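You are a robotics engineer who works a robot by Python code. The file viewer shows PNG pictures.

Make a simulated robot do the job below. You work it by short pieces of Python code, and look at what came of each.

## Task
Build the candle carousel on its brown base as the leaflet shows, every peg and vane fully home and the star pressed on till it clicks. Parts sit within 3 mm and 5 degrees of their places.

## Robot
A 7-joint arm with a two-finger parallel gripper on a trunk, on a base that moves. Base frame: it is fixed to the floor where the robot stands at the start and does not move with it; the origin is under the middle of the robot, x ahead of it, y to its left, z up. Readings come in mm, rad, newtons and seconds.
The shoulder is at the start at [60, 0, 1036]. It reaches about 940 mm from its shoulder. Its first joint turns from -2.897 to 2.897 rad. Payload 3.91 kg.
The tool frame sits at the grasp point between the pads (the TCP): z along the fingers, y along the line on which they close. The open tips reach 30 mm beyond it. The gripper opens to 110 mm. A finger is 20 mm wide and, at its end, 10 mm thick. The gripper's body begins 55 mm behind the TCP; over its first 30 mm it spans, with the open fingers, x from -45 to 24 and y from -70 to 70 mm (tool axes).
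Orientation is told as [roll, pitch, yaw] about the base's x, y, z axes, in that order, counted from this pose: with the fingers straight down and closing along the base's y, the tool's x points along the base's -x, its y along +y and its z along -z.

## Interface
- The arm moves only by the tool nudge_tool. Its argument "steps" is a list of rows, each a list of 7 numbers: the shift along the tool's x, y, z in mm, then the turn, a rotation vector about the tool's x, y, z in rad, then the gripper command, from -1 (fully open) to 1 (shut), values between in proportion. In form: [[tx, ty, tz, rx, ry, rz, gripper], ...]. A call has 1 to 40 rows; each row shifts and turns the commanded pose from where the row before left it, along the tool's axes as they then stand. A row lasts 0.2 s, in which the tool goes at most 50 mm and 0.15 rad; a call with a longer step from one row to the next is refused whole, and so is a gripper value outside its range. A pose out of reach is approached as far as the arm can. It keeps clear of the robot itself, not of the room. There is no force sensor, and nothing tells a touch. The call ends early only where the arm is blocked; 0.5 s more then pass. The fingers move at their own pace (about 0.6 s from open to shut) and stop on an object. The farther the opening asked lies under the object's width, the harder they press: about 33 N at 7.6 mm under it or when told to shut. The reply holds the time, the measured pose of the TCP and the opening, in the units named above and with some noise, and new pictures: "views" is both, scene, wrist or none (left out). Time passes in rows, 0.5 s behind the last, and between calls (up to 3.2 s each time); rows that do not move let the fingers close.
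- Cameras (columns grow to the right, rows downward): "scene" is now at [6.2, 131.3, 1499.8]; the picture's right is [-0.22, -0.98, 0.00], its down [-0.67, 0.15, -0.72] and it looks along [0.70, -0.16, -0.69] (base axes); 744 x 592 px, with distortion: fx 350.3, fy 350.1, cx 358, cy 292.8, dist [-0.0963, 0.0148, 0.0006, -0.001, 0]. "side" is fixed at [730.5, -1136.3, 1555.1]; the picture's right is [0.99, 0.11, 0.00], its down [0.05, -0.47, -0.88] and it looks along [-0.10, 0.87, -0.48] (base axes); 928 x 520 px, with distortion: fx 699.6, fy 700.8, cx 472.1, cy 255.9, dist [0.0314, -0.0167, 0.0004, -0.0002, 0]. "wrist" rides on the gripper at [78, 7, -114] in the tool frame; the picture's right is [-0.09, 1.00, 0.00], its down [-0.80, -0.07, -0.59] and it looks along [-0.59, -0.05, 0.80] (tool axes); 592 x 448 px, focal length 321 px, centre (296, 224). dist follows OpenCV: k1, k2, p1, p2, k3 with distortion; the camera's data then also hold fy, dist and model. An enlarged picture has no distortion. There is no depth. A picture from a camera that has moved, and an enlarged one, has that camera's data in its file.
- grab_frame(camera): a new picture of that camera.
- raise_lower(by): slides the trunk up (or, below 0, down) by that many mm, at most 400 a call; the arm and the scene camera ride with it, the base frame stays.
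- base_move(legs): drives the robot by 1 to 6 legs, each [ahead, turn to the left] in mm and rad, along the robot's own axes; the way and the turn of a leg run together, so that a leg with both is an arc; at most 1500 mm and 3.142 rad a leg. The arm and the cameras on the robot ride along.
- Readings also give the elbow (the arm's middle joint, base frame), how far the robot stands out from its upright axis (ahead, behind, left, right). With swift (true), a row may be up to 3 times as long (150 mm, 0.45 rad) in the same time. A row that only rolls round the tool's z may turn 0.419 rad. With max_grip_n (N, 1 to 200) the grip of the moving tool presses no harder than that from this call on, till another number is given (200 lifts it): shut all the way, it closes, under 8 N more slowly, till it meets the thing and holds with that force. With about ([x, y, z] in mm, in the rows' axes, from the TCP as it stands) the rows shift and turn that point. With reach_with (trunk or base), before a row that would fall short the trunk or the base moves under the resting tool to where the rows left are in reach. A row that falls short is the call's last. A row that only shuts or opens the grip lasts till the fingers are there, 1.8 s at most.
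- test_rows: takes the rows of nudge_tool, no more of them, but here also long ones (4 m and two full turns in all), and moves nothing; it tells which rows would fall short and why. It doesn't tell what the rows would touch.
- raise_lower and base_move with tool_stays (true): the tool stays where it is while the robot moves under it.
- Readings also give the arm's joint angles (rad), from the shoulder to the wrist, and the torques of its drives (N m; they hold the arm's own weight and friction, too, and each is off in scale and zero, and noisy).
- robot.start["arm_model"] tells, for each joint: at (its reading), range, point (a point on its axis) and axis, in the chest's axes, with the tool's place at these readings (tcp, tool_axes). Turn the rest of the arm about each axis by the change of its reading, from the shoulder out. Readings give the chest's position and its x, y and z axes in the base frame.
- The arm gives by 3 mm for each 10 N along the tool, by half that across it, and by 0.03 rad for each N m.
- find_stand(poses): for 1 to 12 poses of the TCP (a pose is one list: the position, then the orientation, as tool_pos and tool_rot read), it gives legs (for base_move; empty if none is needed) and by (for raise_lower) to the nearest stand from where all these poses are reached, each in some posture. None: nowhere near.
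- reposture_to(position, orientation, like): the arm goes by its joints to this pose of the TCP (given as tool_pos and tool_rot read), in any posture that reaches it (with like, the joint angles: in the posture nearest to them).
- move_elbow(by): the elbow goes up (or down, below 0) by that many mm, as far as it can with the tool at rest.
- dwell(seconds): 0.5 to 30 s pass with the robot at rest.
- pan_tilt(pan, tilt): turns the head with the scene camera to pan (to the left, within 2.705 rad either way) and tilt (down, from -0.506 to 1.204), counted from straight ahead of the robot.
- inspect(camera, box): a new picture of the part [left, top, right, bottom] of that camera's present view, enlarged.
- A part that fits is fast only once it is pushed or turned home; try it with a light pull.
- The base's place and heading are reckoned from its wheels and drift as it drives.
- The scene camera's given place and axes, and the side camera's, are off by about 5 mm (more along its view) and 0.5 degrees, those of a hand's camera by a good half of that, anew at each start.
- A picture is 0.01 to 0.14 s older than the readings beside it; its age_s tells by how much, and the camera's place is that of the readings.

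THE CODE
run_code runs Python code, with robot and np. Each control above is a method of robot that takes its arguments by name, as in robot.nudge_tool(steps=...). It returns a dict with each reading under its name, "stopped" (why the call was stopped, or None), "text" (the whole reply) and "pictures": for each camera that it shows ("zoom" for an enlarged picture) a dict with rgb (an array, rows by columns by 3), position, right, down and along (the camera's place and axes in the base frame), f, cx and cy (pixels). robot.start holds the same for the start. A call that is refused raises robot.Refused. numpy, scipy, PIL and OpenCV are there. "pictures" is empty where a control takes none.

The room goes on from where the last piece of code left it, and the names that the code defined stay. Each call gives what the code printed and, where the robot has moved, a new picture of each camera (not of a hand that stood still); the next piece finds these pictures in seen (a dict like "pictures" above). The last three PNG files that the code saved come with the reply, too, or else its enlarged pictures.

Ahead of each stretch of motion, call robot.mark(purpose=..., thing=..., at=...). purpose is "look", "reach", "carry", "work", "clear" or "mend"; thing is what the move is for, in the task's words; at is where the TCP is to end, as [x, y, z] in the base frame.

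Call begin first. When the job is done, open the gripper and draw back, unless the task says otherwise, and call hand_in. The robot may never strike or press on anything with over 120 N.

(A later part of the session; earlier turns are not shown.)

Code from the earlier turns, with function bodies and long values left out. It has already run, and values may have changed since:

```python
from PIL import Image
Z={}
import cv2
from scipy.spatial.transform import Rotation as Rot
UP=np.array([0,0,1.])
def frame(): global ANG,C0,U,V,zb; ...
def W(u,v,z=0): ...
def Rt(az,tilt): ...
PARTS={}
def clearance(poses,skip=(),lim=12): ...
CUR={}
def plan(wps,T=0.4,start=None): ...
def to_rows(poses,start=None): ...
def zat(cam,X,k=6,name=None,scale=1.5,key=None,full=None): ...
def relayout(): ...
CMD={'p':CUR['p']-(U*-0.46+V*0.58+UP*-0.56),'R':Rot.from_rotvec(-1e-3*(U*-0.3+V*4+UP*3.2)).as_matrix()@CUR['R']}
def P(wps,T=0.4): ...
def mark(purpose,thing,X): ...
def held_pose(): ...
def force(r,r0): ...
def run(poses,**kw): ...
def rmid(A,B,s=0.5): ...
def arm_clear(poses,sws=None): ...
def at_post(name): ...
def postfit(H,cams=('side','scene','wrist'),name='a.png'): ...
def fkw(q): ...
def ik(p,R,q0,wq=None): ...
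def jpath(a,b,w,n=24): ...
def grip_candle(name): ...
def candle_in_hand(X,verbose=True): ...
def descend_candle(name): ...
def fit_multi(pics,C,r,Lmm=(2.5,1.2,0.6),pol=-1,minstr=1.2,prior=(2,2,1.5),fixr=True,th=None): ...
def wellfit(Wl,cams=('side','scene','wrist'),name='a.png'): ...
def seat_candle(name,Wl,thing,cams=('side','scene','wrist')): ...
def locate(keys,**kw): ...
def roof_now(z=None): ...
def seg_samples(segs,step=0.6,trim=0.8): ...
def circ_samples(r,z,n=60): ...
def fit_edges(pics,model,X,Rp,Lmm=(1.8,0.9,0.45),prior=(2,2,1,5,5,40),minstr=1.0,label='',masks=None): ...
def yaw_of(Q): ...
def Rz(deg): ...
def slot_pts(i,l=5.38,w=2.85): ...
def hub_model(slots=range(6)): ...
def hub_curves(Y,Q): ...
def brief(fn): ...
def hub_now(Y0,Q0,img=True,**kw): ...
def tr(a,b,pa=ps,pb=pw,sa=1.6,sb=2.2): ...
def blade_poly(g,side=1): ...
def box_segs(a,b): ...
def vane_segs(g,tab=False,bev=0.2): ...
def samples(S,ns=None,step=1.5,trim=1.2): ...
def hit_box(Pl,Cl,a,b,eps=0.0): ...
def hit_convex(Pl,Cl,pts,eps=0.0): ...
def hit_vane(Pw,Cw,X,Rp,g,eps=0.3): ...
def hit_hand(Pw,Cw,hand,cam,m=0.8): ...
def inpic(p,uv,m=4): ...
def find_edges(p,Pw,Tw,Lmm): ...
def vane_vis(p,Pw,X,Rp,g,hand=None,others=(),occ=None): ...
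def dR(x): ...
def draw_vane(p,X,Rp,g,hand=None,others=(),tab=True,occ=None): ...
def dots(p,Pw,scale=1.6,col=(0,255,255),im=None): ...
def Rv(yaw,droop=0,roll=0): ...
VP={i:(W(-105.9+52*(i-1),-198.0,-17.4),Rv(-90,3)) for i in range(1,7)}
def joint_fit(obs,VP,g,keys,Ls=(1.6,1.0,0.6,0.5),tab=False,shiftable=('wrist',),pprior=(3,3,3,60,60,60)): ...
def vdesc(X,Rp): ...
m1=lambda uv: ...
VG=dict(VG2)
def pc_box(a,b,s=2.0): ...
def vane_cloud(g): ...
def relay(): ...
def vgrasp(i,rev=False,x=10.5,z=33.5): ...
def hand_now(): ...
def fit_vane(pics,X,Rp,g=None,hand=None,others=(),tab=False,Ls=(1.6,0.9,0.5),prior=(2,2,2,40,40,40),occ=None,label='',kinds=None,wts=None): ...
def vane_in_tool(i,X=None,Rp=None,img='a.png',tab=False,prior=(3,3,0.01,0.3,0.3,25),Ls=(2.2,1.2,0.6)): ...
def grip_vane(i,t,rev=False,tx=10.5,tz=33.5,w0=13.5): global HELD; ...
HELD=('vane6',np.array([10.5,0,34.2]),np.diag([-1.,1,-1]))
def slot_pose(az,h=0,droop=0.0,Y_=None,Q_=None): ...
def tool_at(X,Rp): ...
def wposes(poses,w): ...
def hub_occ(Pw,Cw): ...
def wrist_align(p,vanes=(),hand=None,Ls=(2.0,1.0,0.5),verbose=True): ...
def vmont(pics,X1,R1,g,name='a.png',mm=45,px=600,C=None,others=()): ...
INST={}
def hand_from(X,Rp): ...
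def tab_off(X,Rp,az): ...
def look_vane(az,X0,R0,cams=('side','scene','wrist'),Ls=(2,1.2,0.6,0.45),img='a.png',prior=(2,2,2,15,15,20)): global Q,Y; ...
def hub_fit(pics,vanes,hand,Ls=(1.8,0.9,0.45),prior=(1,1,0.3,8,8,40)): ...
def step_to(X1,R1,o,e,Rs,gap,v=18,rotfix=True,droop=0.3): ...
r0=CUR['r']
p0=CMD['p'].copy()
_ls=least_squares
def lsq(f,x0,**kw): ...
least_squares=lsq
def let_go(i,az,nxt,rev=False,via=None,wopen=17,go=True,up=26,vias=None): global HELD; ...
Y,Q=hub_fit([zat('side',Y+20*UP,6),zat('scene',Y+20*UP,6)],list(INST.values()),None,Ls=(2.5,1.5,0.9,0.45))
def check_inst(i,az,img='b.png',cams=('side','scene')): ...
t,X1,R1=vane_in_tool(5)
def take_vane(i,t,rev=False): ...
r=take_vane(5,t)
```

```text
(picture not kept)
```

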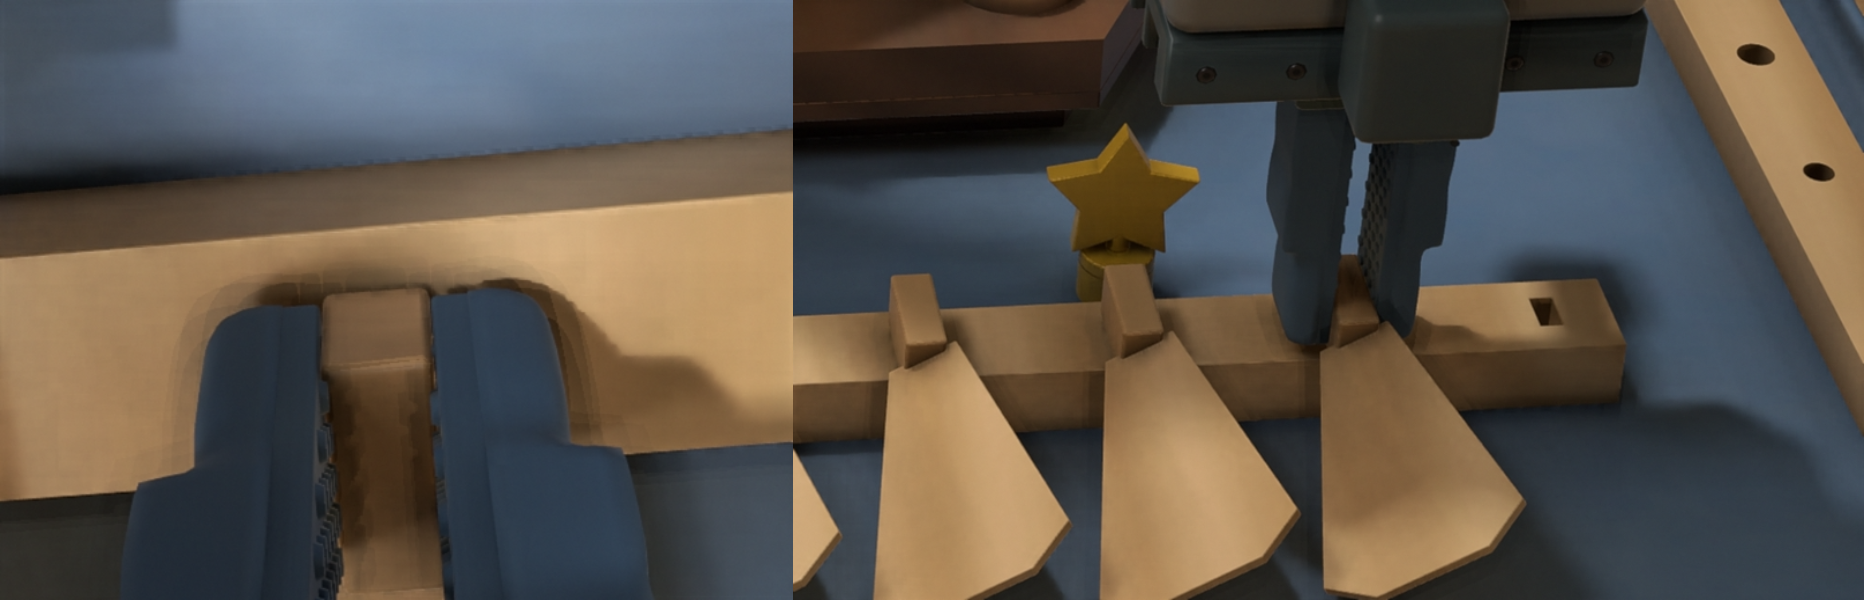

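```python
def vane_held_now(i,rev=False):
    global HELD
    X0,R0=VP[i];ps=zat('side',X0+40*R0[:,0],6)
    X1,R1=fit_vane([ps],X0,R0,hand=hand_now(),prior=(1,0.3,0.3,20,20,20),Ls=(1.6,0.9,0.5),label='side')
    t,_,_=vane_in_tool(i,X1,R1,img=None,Ls=(2.5,1.2,0.6),prior=(3,3,0.01,0.3,0.3,0.3))
    HELD=('vane%d'%i,np.array([t[0],0,t[2]]),CUR['R'].T@R1);print(HELD[1],np.round(Rot.from_matrix(HELD[2]@(np.diag([1.,-1,-1]) if rev else np.diag([-1.,1,-1]))).as_rotvec()*57.3,2))
vane_held_now(5)
def carry_vane(az,vias,h=22,lat=None,go=True,T_=0.35):
    Xs,Rs=slot_pose(az,h=h);pt,Rtt=tool_at(Xs,Rs);p0=CMD['p'].copy();Rc=CMD['R'].copy()
    if lat is not None: p0=p0+lat
    wps=[(p0+2*UP,Rc,0,25),(p0+22*UP,Rc,0,50)]+vias(p0,Rc,pt,Rtt)+[(pt,Rtt,0,80)]
    poses=P(wps,T=T_);c=clearance(wposes(poses,10),lim=12);t=robot.test_rows(steps=to_rows(poses,(CMD['p'],Rc)))['text'];ac=arm_clear(poses);print(c,ac,t,len(poses))
    ok=all(v[0]>3 or k.startswith('vrack') for k,v in c.items()) and ac[0]>8 and t.startswith('every row')
    if not(ok and go): return None
    mark('carry','a vane',pt-h*UP);return run(poses)
r=carry_vane(90,lambda p0,Rc,pt,Rtt:[(p0+70*UP,Rc,0,160),(W(85,-150,250),Rt(-35,0),0,220),(W(25,-20,270),Rt(50,0),0,220),(pt+20*UP,Rtt,0,150)],lat=1.8*V-0.3*U)
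if r:
    X1,R1,o,e,Rs=look_vane(90,*held_pose(),Ls=(2.5,1.3,0.7,0.45))
```

```text
side [ 102.76 -198.34  -18.76] yaw -90.61 droop 2.34 roll -0.23 [('si', 140, 164)]
  wrist [ 102.72 -198.11  -18.76] yaw -90.61 droop 2.34 roll -0.23 [('wr', 38, 74)]
  origin in tool [ 8.01  1.73 34.8 ]
[ 8.01  0.   34.8 ] [ 0.07 -0.93  0.32]
{'tray/held': (4.6, 0), 'vrack/tip': (5.4, 0), 'vrack/held': (0.2, 1), 'vane4/held': (7.0, 2), 'hub/held': (8.0, 28)} (70.9, 0, 40) every row is in reach 29
t 212.0 n 29 stop None TCP [  1.8  32.4 240.8] err [-0.1 -1.6 -0.3] mrad [5. 2. 2.] w 8.6 q [ 0.47  0.32  0.36  1.66 -0.15  1.21 -1.63]
  hub top [  0.25   0.52 184.86] axis mrad [29. 17.] yaw -29.84 [('si', 224, 257), ('sc', 260, 279)]
  wrist cam shift [-0.28 -1.41  0.54] 189 206
  vane [  1.07  21.29 208.22] yaw 90.31 droop 2.05 roll 2.24 [('si', 93, 120), ('sc', 106, 155), ('wr', 14, 63)]
  vane [  1.06  21.33 208.27] yaw 90.32 droop 2.08 roll 2.25 [('si', 126, 152), ('sc', 158, 210), ('wr', 20, 61)]
  tab end from slot (out, left, up) [-3.06 -0.04  9.94] turn deg [0.6  1.12 0.1 ]
at 212 s; pictures: scene, wrist, side, n.png, a.png
```

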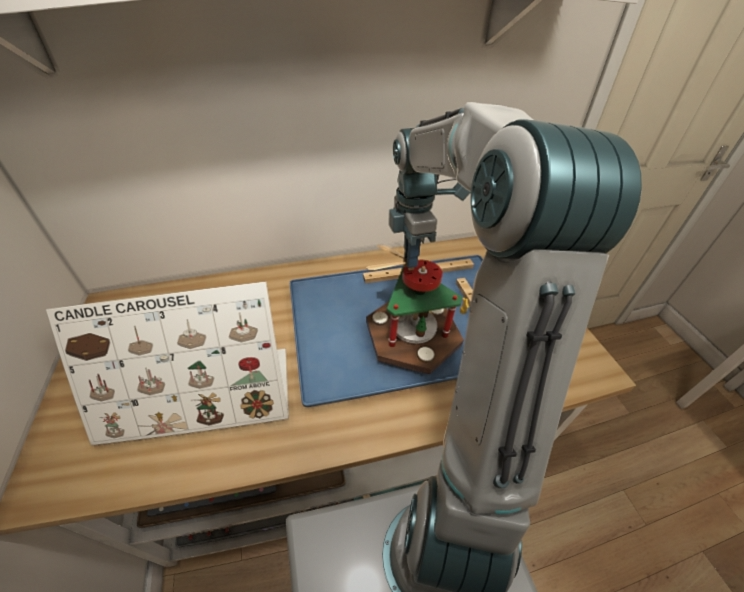

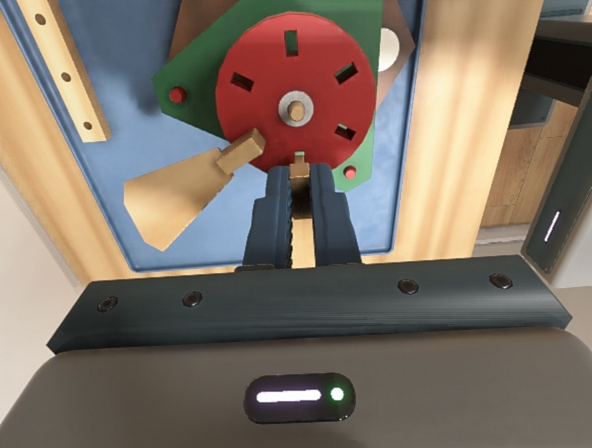

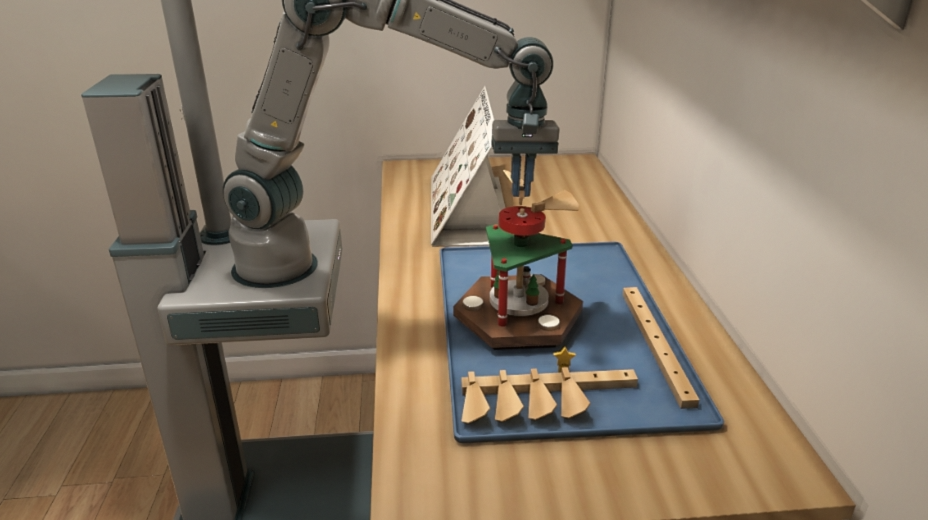

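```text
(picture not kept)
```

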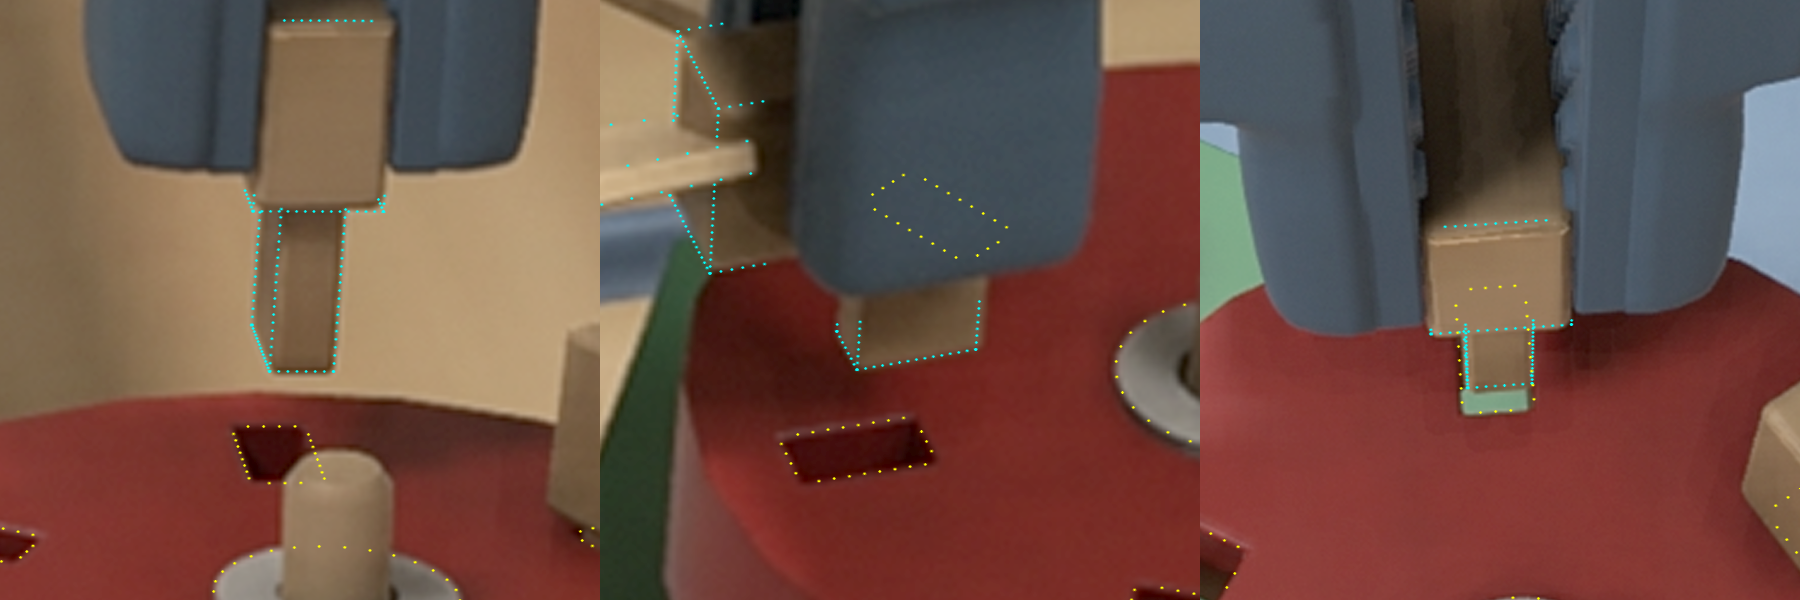

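```python
hv6=(Z['v6pics'],(W(21.99,11.54,208.33),Rv(30.41,0.23,0.47)))
H5=HELD;HELD=('x',np.array([10.5,0,34.2]),np.diag([-1.,1,-1]));h6=hand_from(*hv6[1]);HELD=H5
obs=[(p,16,h6,None) for p in hv6[0]]+[(p,5,hand_from(X1,R1),None) for p in Z['last']]
g2,V2=joint_fit(obs,{16:hv6[1],5:(X1,R1)},VG,['tx0','tx1','tw','tl','hb','wb','Lb','zc'],Ls=(0.8,0.6,0.5,0.4),tab=True,shiftable=())
vmont(Z['last'],*V2[5],g2,'b.png')
```

```text
{'Lb': 24.18, 'wb': 4.88, 'hb': 15.38, 'zc': 8.3, 't': 2.4, 'x0': 22.8, 's0': 9.0, 'x1': 92.6, 's1': 25.0, 'x2': 101.6, 's2': 14.0, 'ang': 30.0, 'tx0': 2.03, 'tx1': 11.4, 'tw': 2.45, 'tl': 13.56, 'ch': 0.05} shifts [] med 0.07171032518300652
5 [  1.06  21.38 208.08] yaw 90.33 droop 2.16 roll 2.23
16 [ 22.03  11.59 208.12] yaw 30.37 droop 0.30 roll 0.47
at 212 s; pictures: b.png
```

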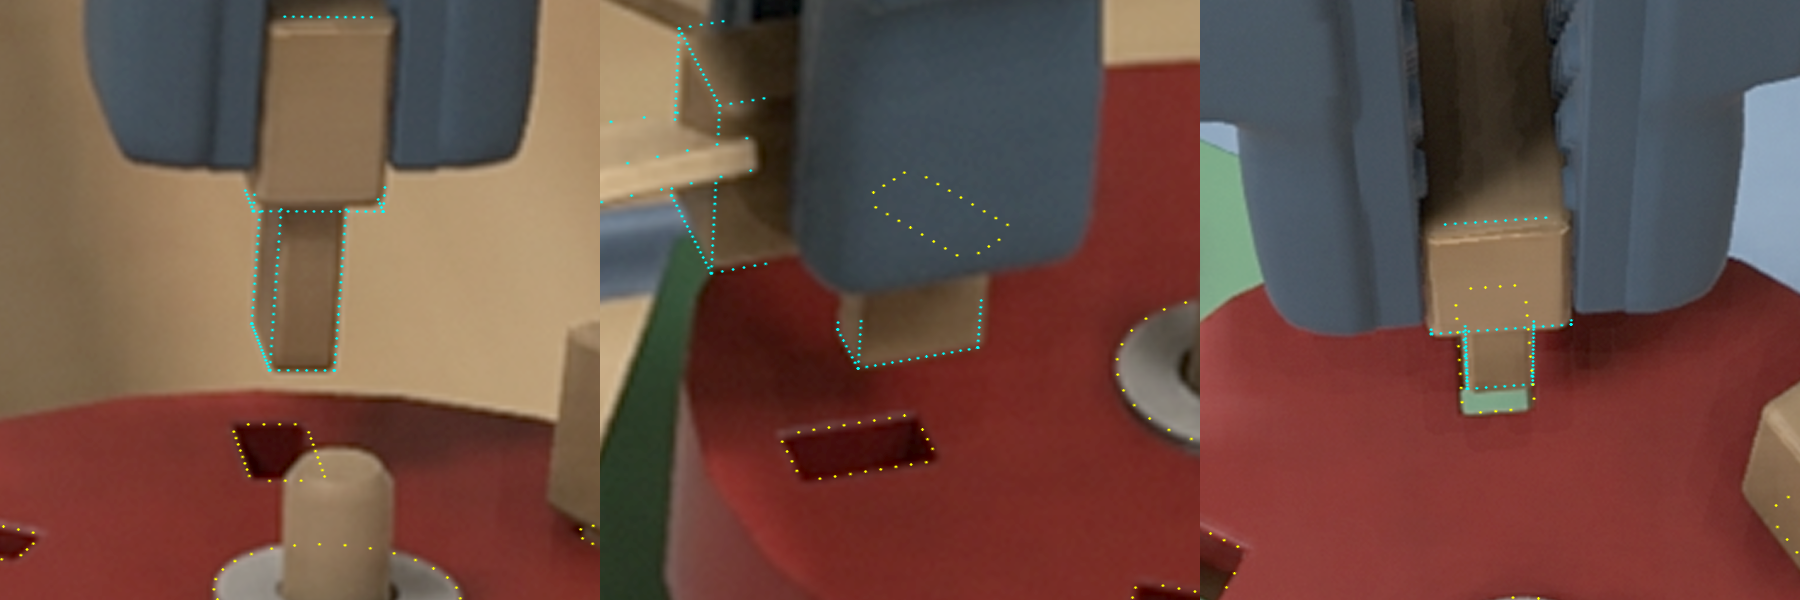

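```python
VG.update(tx0=1.9,tx1=11.45,tw=2.45,tl=13.6,hb=14.95,zc=8.1)
o,e,Rs=tab_off(X1,R1,90)
X1,R1=step_to(X1,R1,o,e,Rs,1.3,droop=0.8)
X1,R1,o,e,Rs=look_vane(90,X1,R1)
```

```text
t 213.2 n 4 stop None TCP [  1.1  36.5 231.7] err [-0.4  0.1 -1. ] mrad [2. 6. 1.] w 8.6 q [ 0.46  0.32  0.36  1.69 -0.16  1.18 -1.62]
  hub top [  0.25   0.51 184.88] axis mrad [28. 16.] yaw -29.84 [('si', 215, 250), ('sc', 248, 258)]
  wrist cam shift [ 0.63 -0.7   0.6 ] 188 190
  vane [  1.39  26.07 199.31] yaw 90.21 droop 2.35 roll 1.77 [('si', 88, 118), ('sc', 130, 179), ('wr', 48, 100)]
  vane [  1.38  26.08 199.34] yaw 90.26 droop 2.33 roll 1.83 [('si', 117, 141), ('sc', 139, 208), ('wr', 34, 61)]
  tab end from slot (out, left, up) [ 1.67 -0.73  1.12] turn deg [0.21 1.43 0.03]
at 213 s; pictures: scene, wrist, side, a.png
```

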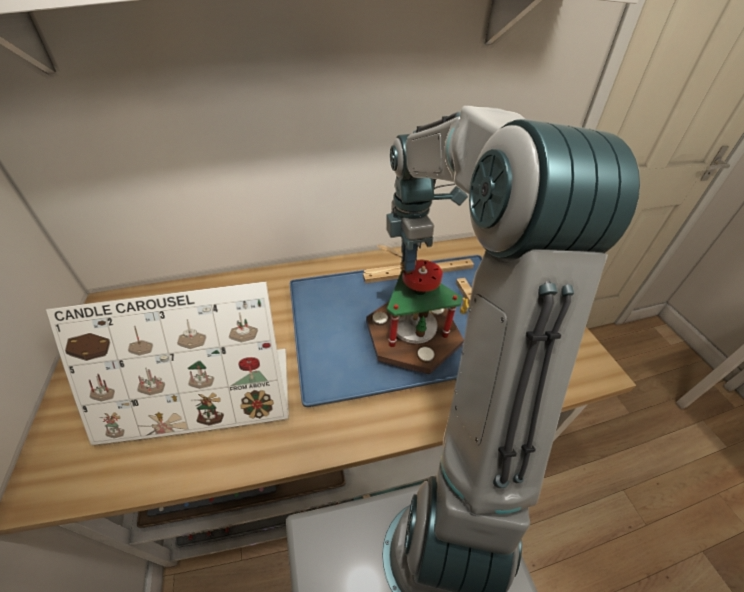

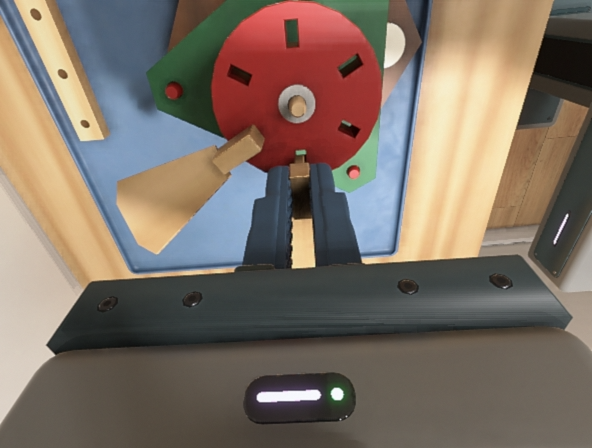

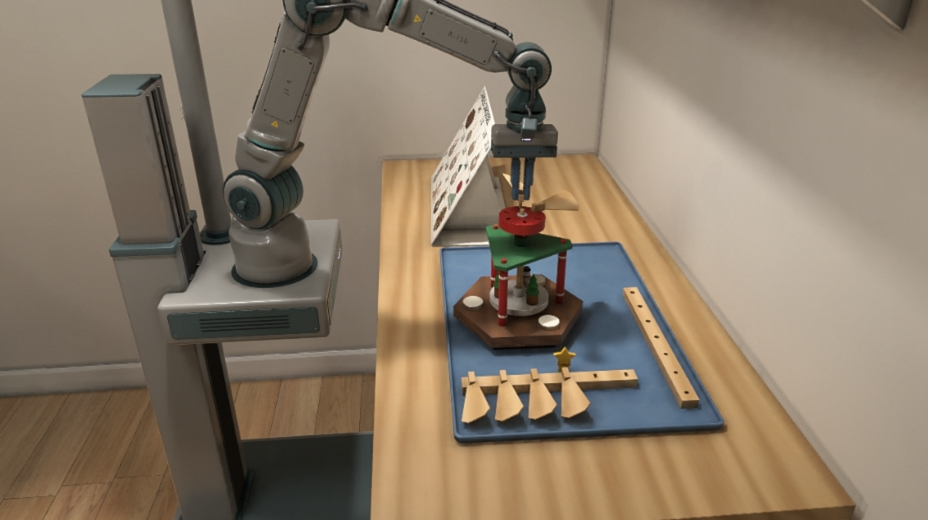

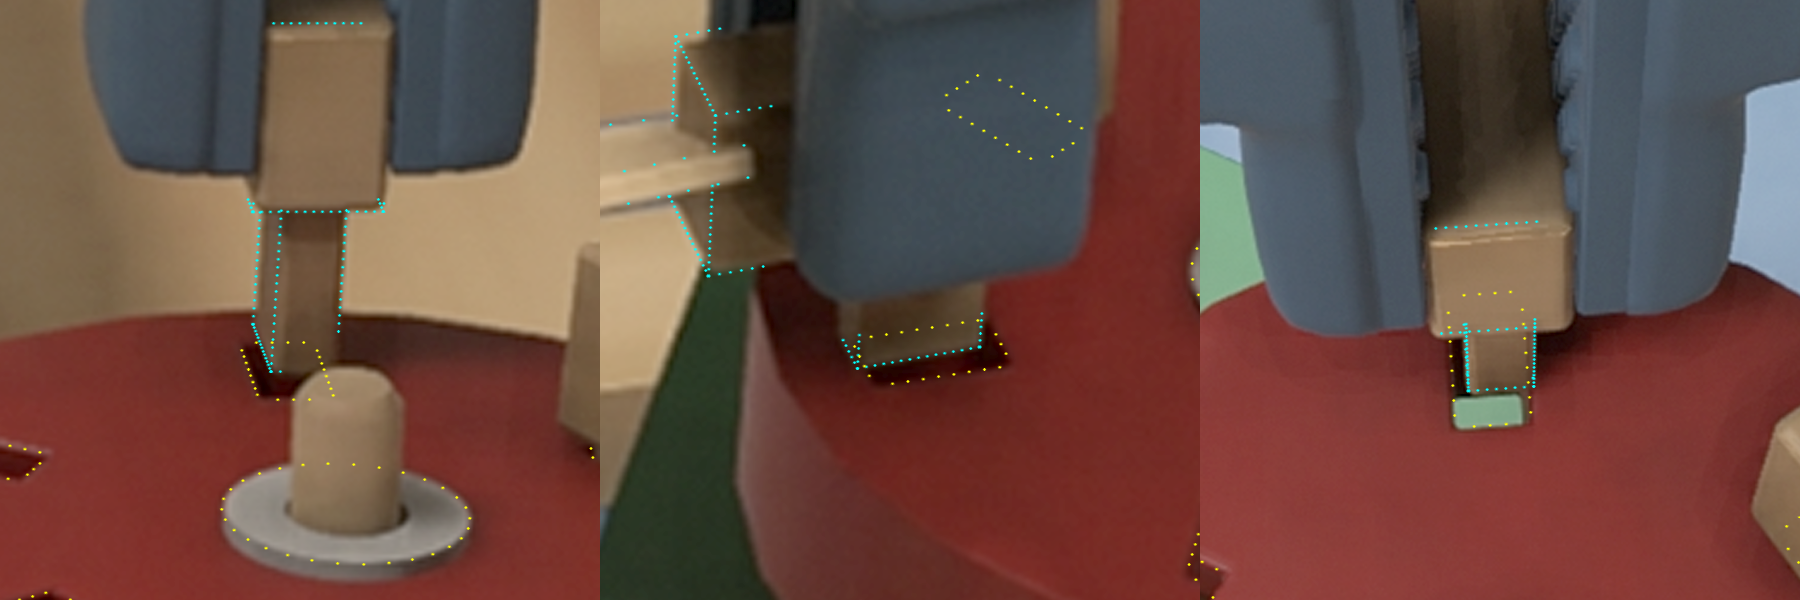

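```python
X1,R1=step_to(X1,R1,o,e,Rs,0.9,v=8,rotfix=False)
X1,R1,o,e,Rs=look_vane(90,X1,R1)
```

```text
t 213.9 n 2 stop None TCP [  0.6  34.4 232.5] err [ 0.  -0.7  1. ] mrad [3. 5. 0.] w 8.6 q [ 0.46  0.32  0.36  1.69 -0.15  1.18 -1.62]
  hub top [  0.24   0.48 184.88] axis mrad [28. 16.] yaw -29.85 [('si', 217, 250), ('sc', 244, 257)]
  wrist cam shift [ 0.7  -0.71  0.41] 189 198
  vane [  0.92  24.02 199.91] yaw 90.16 droop 2.29 roll 1.69 [('si', 77, 109), ('sc', 119, 165), ('wr', 34, 63)]
  vane [  0.92  24.07 199.99] yaw 90.19 droop 2.33 roll 1.73 [('si', 120, 141), ('sc', 141, 209), ('wr', 40, 60)]
  tab end from slot (out, left, up) [-0.33 -0.29  1.73] turn deg [ 0.11  1.43 -0.03]
at 214 s; pictures: scene, wrist, side, a.png
```

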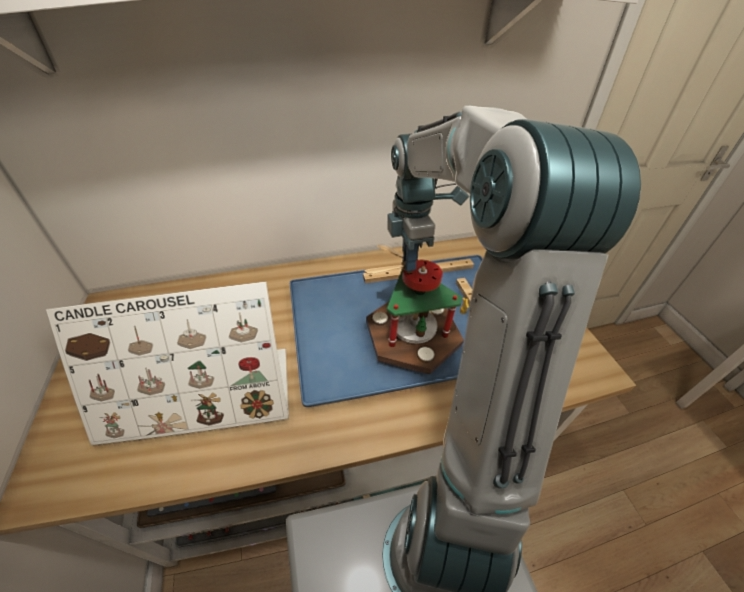

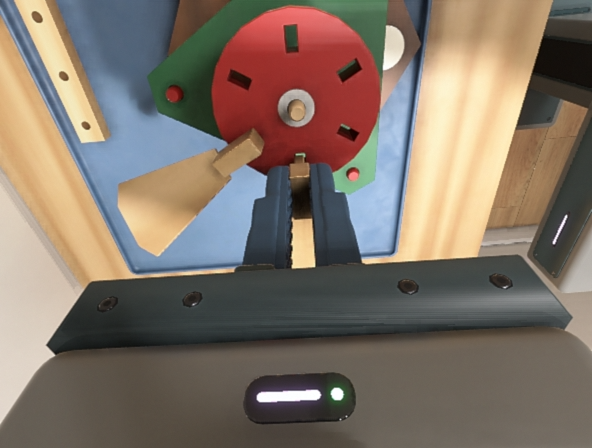

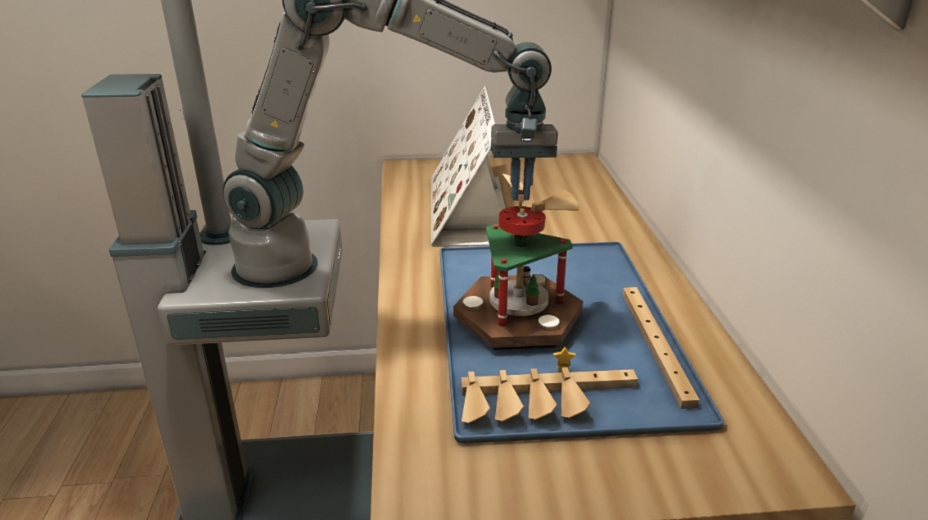

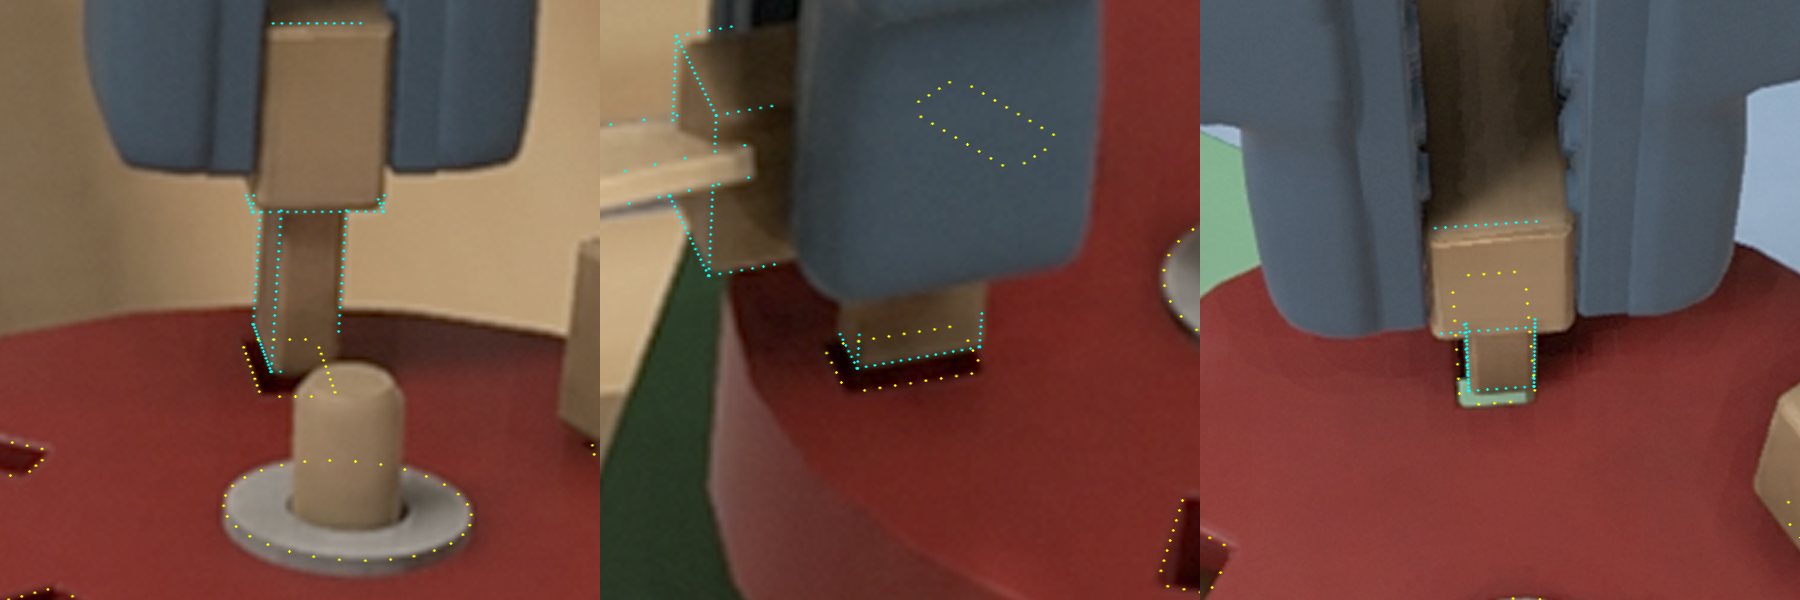

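```python
def enter(X1,R1,o,Rs,depth=3.3,gain=1.0):
    r0=CUR['r'];p0=CMD['p'].copy();d=-gain*Rs@np.array([o[0],o[1],0]);ax=Rs[:,2]
    r=run(P([(p0+d-ax*max(0.2,o[2]-1.2),None,0,6),(p0+d-ax*(o[2]+depth),None,0,12)],T=0.2));print('  F',force(r,r0))
    return X1+d-ax*(o[2]+depth),R1
X1,R1=enter(X1,R1,o,Rs)
X1,R1,o,e,Rs=look_vane(90,X1,R1,Ls=(2.5,1.2,0.6,0.45))
```

```text
t 215.0 n 4 stop None TCP [  0.1  34.6 227.4] err [-0.1 -0.9  0.8] mrad [2. 5. 0.] w 8.6 q [ 0.46  0.32  0.36  1.7  -0.16  1.16 -1.62]
  F [ 1.4  0.1 -1.9]
  hub top [  0.14   0.62 184.85] axis mrad [22. 22.] yaw -29.20 [('si', 197, 239), ('sc', 236, 242)]
  wrist cam shift [ 0.03 -0.55  1.09] 179 190
  vane [ -0.35  24.37 195.64] yaw 89.97 droop 2.42 roll 1.54 [('si', 88, 144), ('sc', 112, 155), ('wr', 31, 95)]
  vane [ -0.23  24.34 195.62] yaw 90.20 droop 2.29 roll 1.67 [('si', 100, 117), ('sc', 118, 188), ('wr', 24, 47)]
  tab end from slot (out, left, up) [-0.1   0.31 -2.46] turn deg [ 0.39  1.06 -0.65]
at 215 s; pictures: scene, wrist, side, a.png
```

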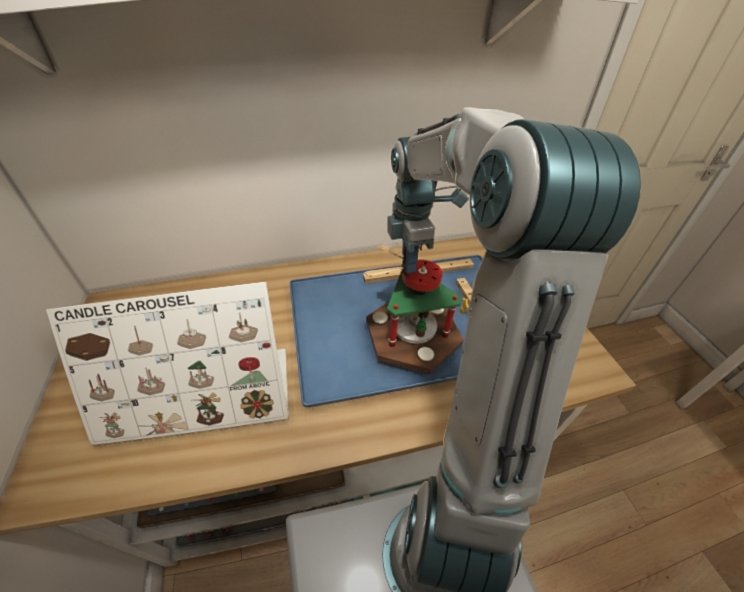

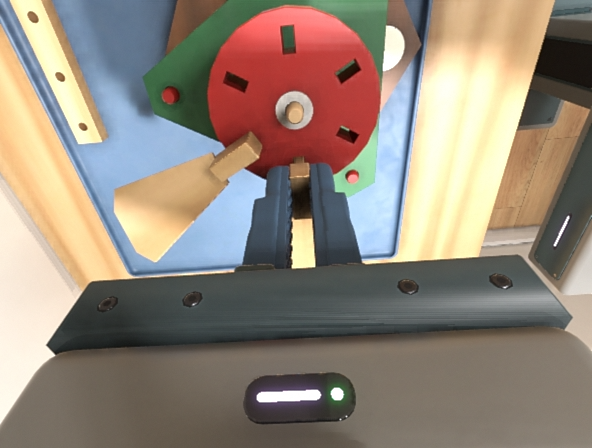

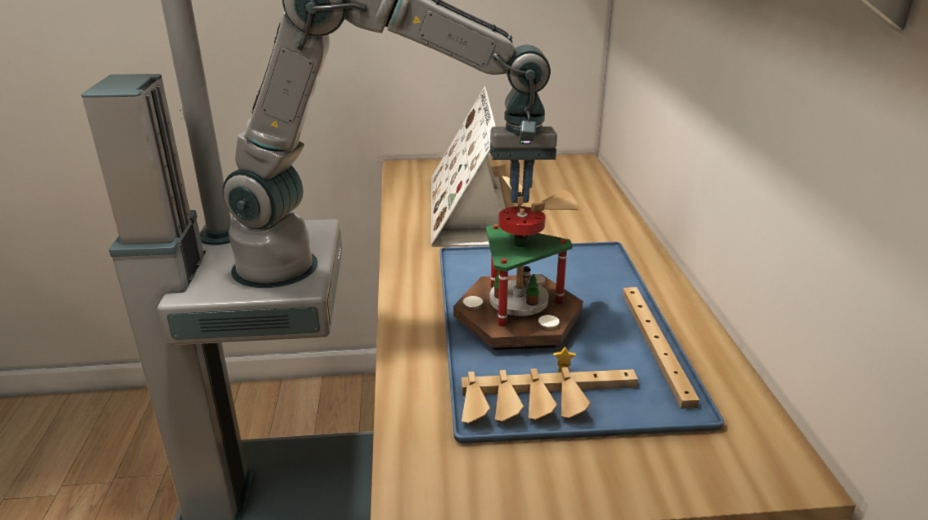

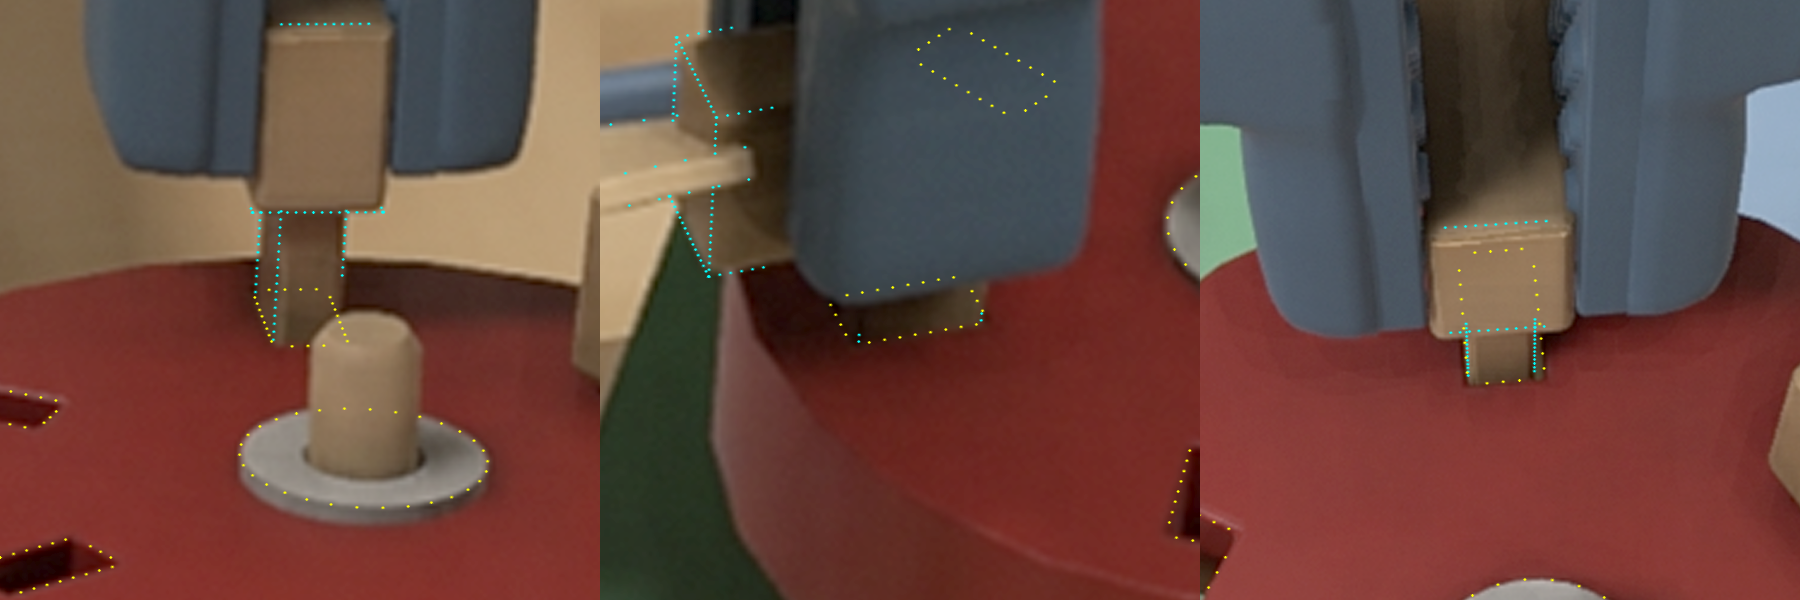

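```python
def home(X1,R1,o,Rs,over=0.9,lat=0.6*U):
    r0=CUR['r'];p0=CMD['p'].copy();d=VG['tl']+o[2]+over;ax=(Rs[:,2]+UP)/2
    r=run(P([(p0+lat-(d-2.7)*ax,None,0,25),(p0+lat-d*ax,None,0,10)],T=0.2));print('  F',force(r,r0))
    return X1-(d-over)*ax,R1
def follow_inst():
    for k in INST: INST[k]=VP[k]=slot_pose(AZ[k],0.8,2.5)
AZ={6:30}
X1,R1=home(X1,R1,o,Rs);follow_inst()
X1,R1,o,e,Rs=look_vane(90,X1,R1,Ls=(2.0,1.0,0.6,0.45))
```

```text
t 216.1 n 5 stop None TCP [ -0.2  34.7 216.8] err [-0.8 -0.2  1.9] mrad [2. 4. 0.] w 8.6 q [ 0.46  0.33  0.36  1.72 -0.16  1.14 -1.61]
  F [-2.5  0.1 -0.9]
  hub top [  0.22   0.68 184.88] axis mrad [20. 35.] yaw -29.20 [('si', 197, 232), ('sc', 227, 234)]
  wrist cam shift [ 0.45 -0.43  0.36] 171 182
  vane [  0.17  24.92 184.32] yaw 92.32 droop 1.31 roll -0.83 [('si', 40, 63), ('sc', 54, 158), ('wr', 7, 33)]
  vane [  0.16  24.97 184.36] yaw 92.52 droop 1.10 roll -0.95 [('si', 37, 64), ('sc', 72, 198), ('wr', 16, 22)]
  tab end from slot (out, left, up) [  1.18  -0.58 -13.18] turn deg [-2.14 -0.86  1.71]
at 216 s; pictures: scene, wrist, side, a.png
```

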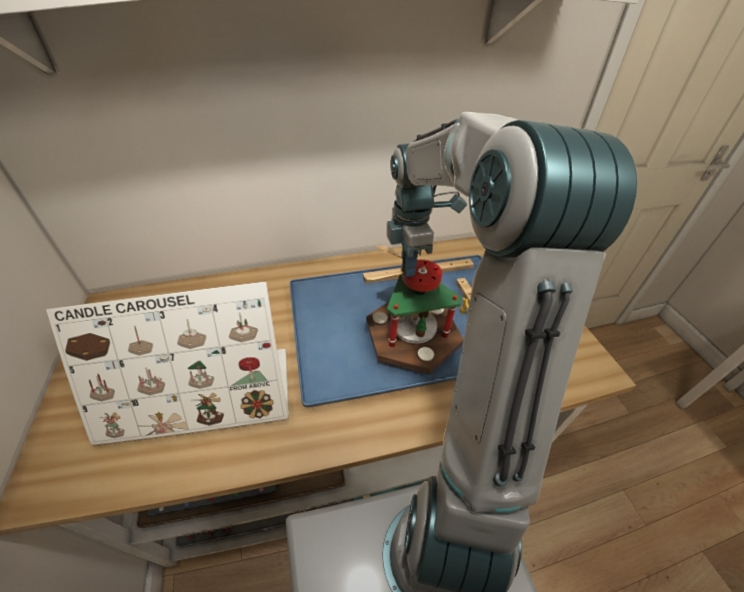

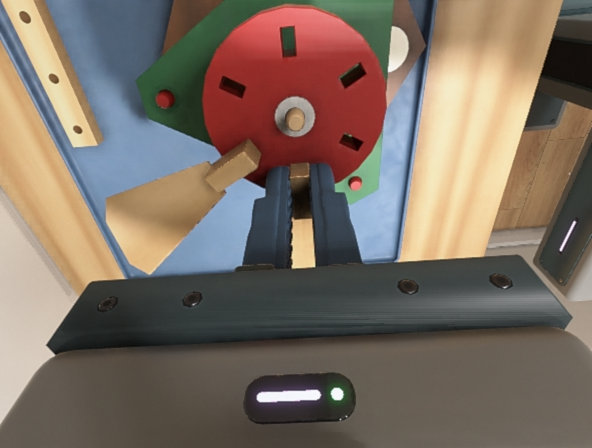

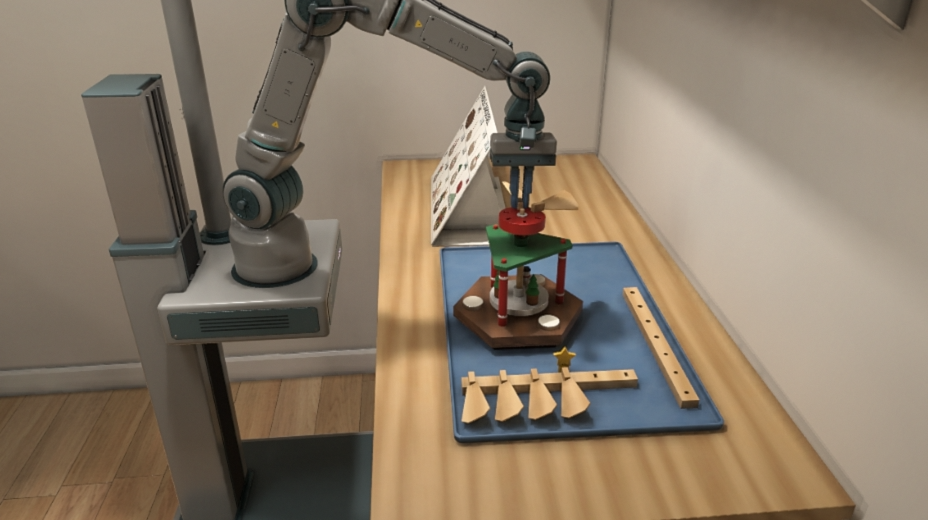

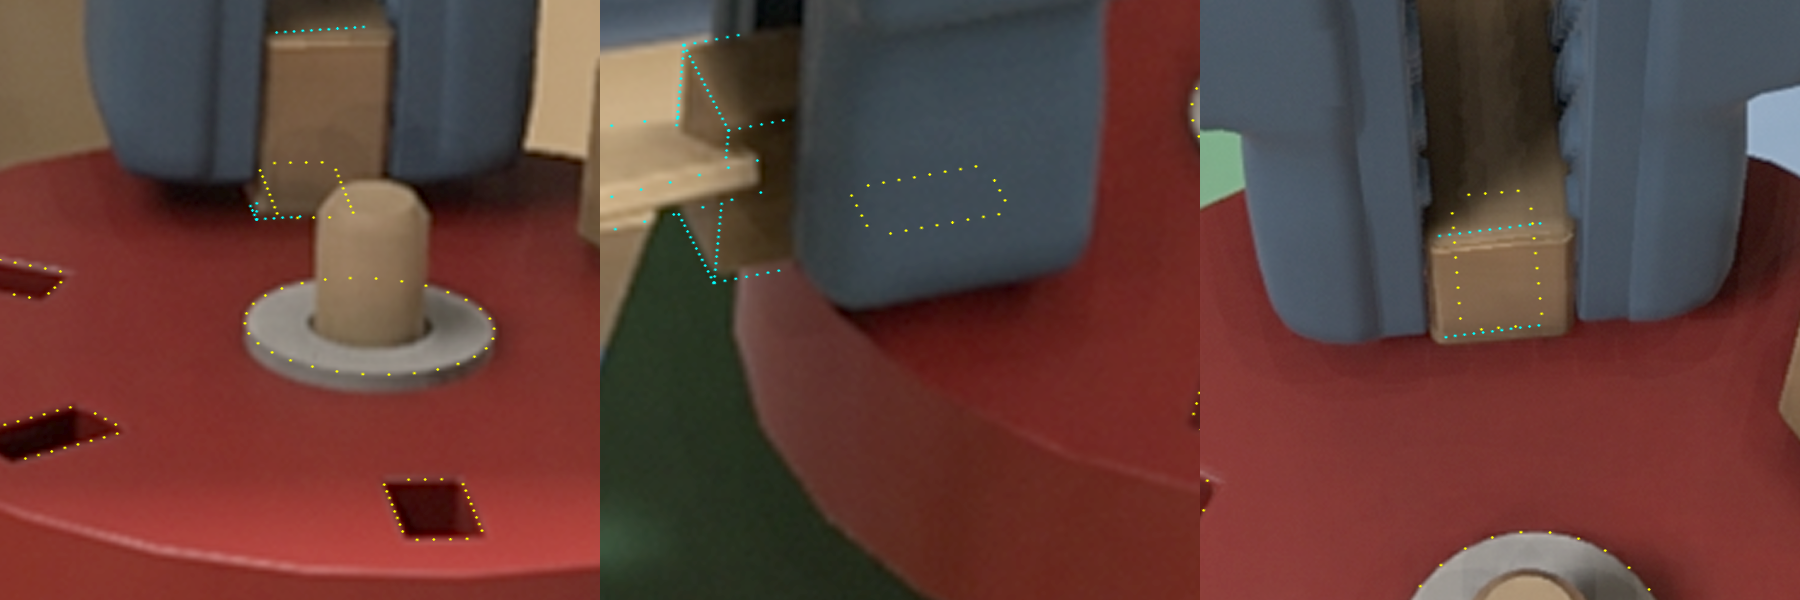

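```python
AZ[5]=90
r=let_go(5,90,4,rev=True,vias=lambda p0,Rc,pre,Rg:[(W(15,-40,252),rmid(Rc,Rg,0.3),22,200),(W(45,-170,215),Rg,26,220)])
if r:
    Y,Q=hub_fit([zat('side',Y+20*UP,6),zat('scene',Y+20*UP,6)],list(INST.values()),None,Ls=(2.5,1.5,0.9,0.45));follow_inst()
    check_inst(5,90,cams=('side','scene'));follow_inst();relay()
    t,X1,R1=vane_in_tool(4)
```

```text
{'hub/tip': (-0.0, 0), 'vane5/tip': (3.1, 0), 'vane6/tip': (5.7, 1)} (115.5, 14, 22) every row is in reach 15
at 216 s; pictures: scene, wrist, side
```

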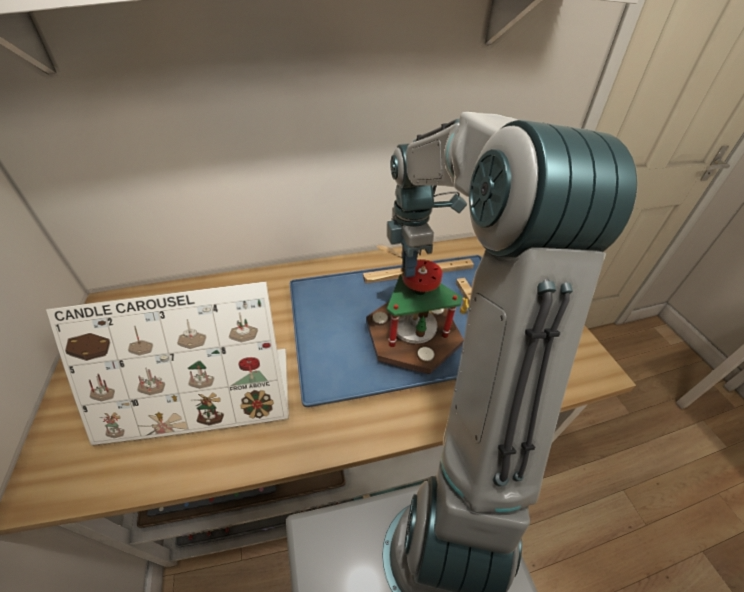

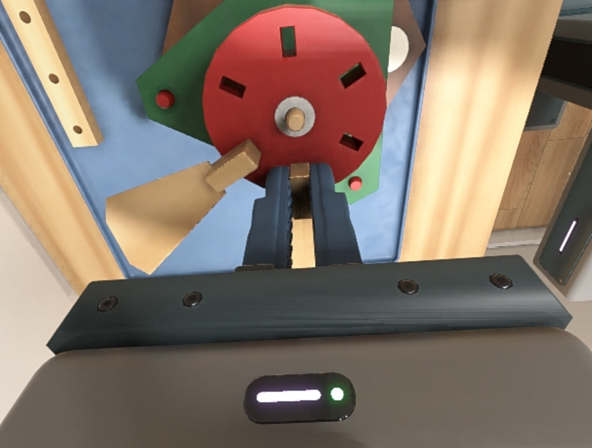

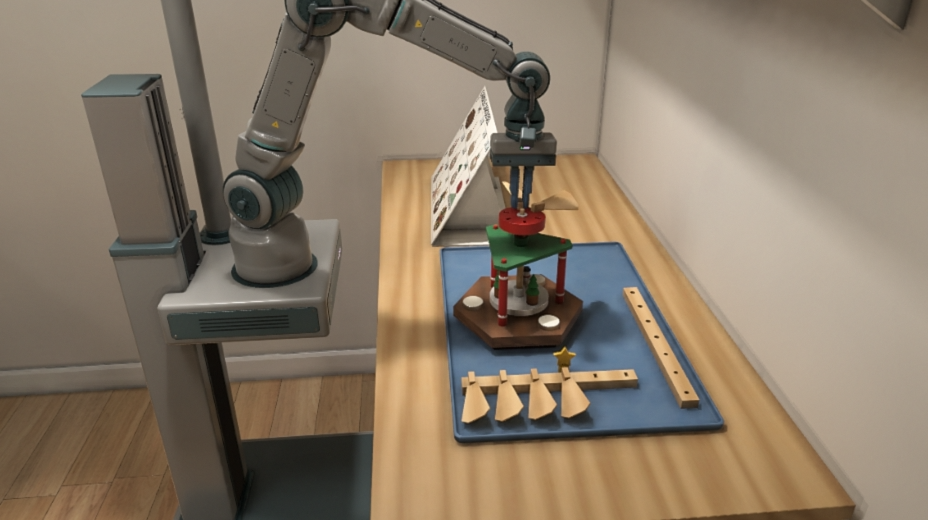

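```python
def relay():
    relayout()
    for i in VP: PARTS['vane%d'%i]=('vane',VP[i][0],VP[i][1])
    PARTS['hub']=('hub',Y,Q)
def let_go(i,az,nxt,rev=False,wopen=17,go=True,up=26,vias=None,wend=26,dpre=20,hi=45):
    global HELD
    AZ[i]=az;INST[i]=None;follow_inst();H0=HELD;relay();HELD=None
    p0=CMD['p'].copy();Rc=CMD['R'].copy();G,Rg=vgrasp(nxt,rev) if not isinstance(nxt,tuple) else nxt;pre=G-Rg[:,2]*dpre
    p0=p0+UP*max(0,min(1.5,(CUR['pm']-p0)[2]))
    wps=[(p0+up*UP,Rc,wopen,80)]+vias(p0,Rc,pre,Rg)+[(pre+hi*UP,Rg,wend,220),(pre,Rg,wend,110)]
    poses=[(p0,Rc,wopen)]+plan(wps,start=(p0,Rc,wopen),T=0.3)
    c=clearance(poses,lim=9);t=robot.test_rows(steps=to_rows(poses,(CMD['p'],Rc)))['text'];ac=arm_clear(poses);print(c,ac,t,len(poses))
    ok=all(v[0]>1.5 or(k=='hub/tip' and v[1]==0) for k,v in c.items()) and ac[0]>8 and t.startswith('every row')
    if not(ok and go): HELD=H0;return None
    k=next(j for j,q in enumerate(poses) if q[0][2]>p0[2]+up-3)
    mark('clear','a vane',poses[k][0]);run(poses[:k+1])
    mark('reach','a vane' if not isinstance(nxt,tuple) else 'the star',G);return run(plan(wps[1:],start=poses[k],T=0.3))
r=let_go(5,90,4,rev=True,vias=lambda p0,Rc,pre,Rg:[(W(15,-40,252),rmid(Rc,Rg,0.3),22,200),(W(45,-170,215),Rg,26,220)])
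if r:
    Y,Q=hub_fit([zat('side',Y+20*UP,6),zat('scene',Y+20*UP,6)],list(INST.values()),None,Ls=(2.5,1.5,0.9,0.45));follow_inst()
    check_inst(5,90,cams=('side','scene'));follow_inst();relay()
    t,X1,R1=vane_in_tool(4)
```

```text
{'hub/tip': (2.7, 0), 'vane5/tip': (3.2, 0), 'vane6/tip': (5.6, 1)} (114.1, 14, 22) every row is in reach 15
t 217.6 n 4 stop None TCP [  4.6  13.3 244.3] err [ 0.1 -1.3 -1.1] mrad [1. 5. 2.] w 18.1 q [ 0.49  0.33  0.35  1.64 -0.15  1.21 -1.67]
t 220.4 n 12 stop None TCP [  50.6 -210.7   35.9] err [1.  1.3 0.8] mrad [5. 3. 6.] w 26.1 q [ 0.74  0.89  0.27  1.31 -0.19  1.   -2.02]
  hub top [  0.42   0.54 184.8 ] axis mrad [20. 27.] yaw -29.21 [('si', 36, 53), ('sc', 209, 216)]
  set vane 5 [ -0.85  24.88 186.75] yaw 92.63 droop 4.45 roll -1.37 [('si', 4, 15), ('sc', 157, 303)]
  tab end [  0.27   0.55 -11.33] turn [-2.63  2.91  1.83]
  wrist [  49.49 -198.35  -17.4 ] yaw -89.61 droop 2.90 roll -0.01 [('wr', 102, 175)]
  origin in tool [-9.42  0.96 53.94]
at 220 s; pictures: scene, wrist, side, b.png, a.png
```

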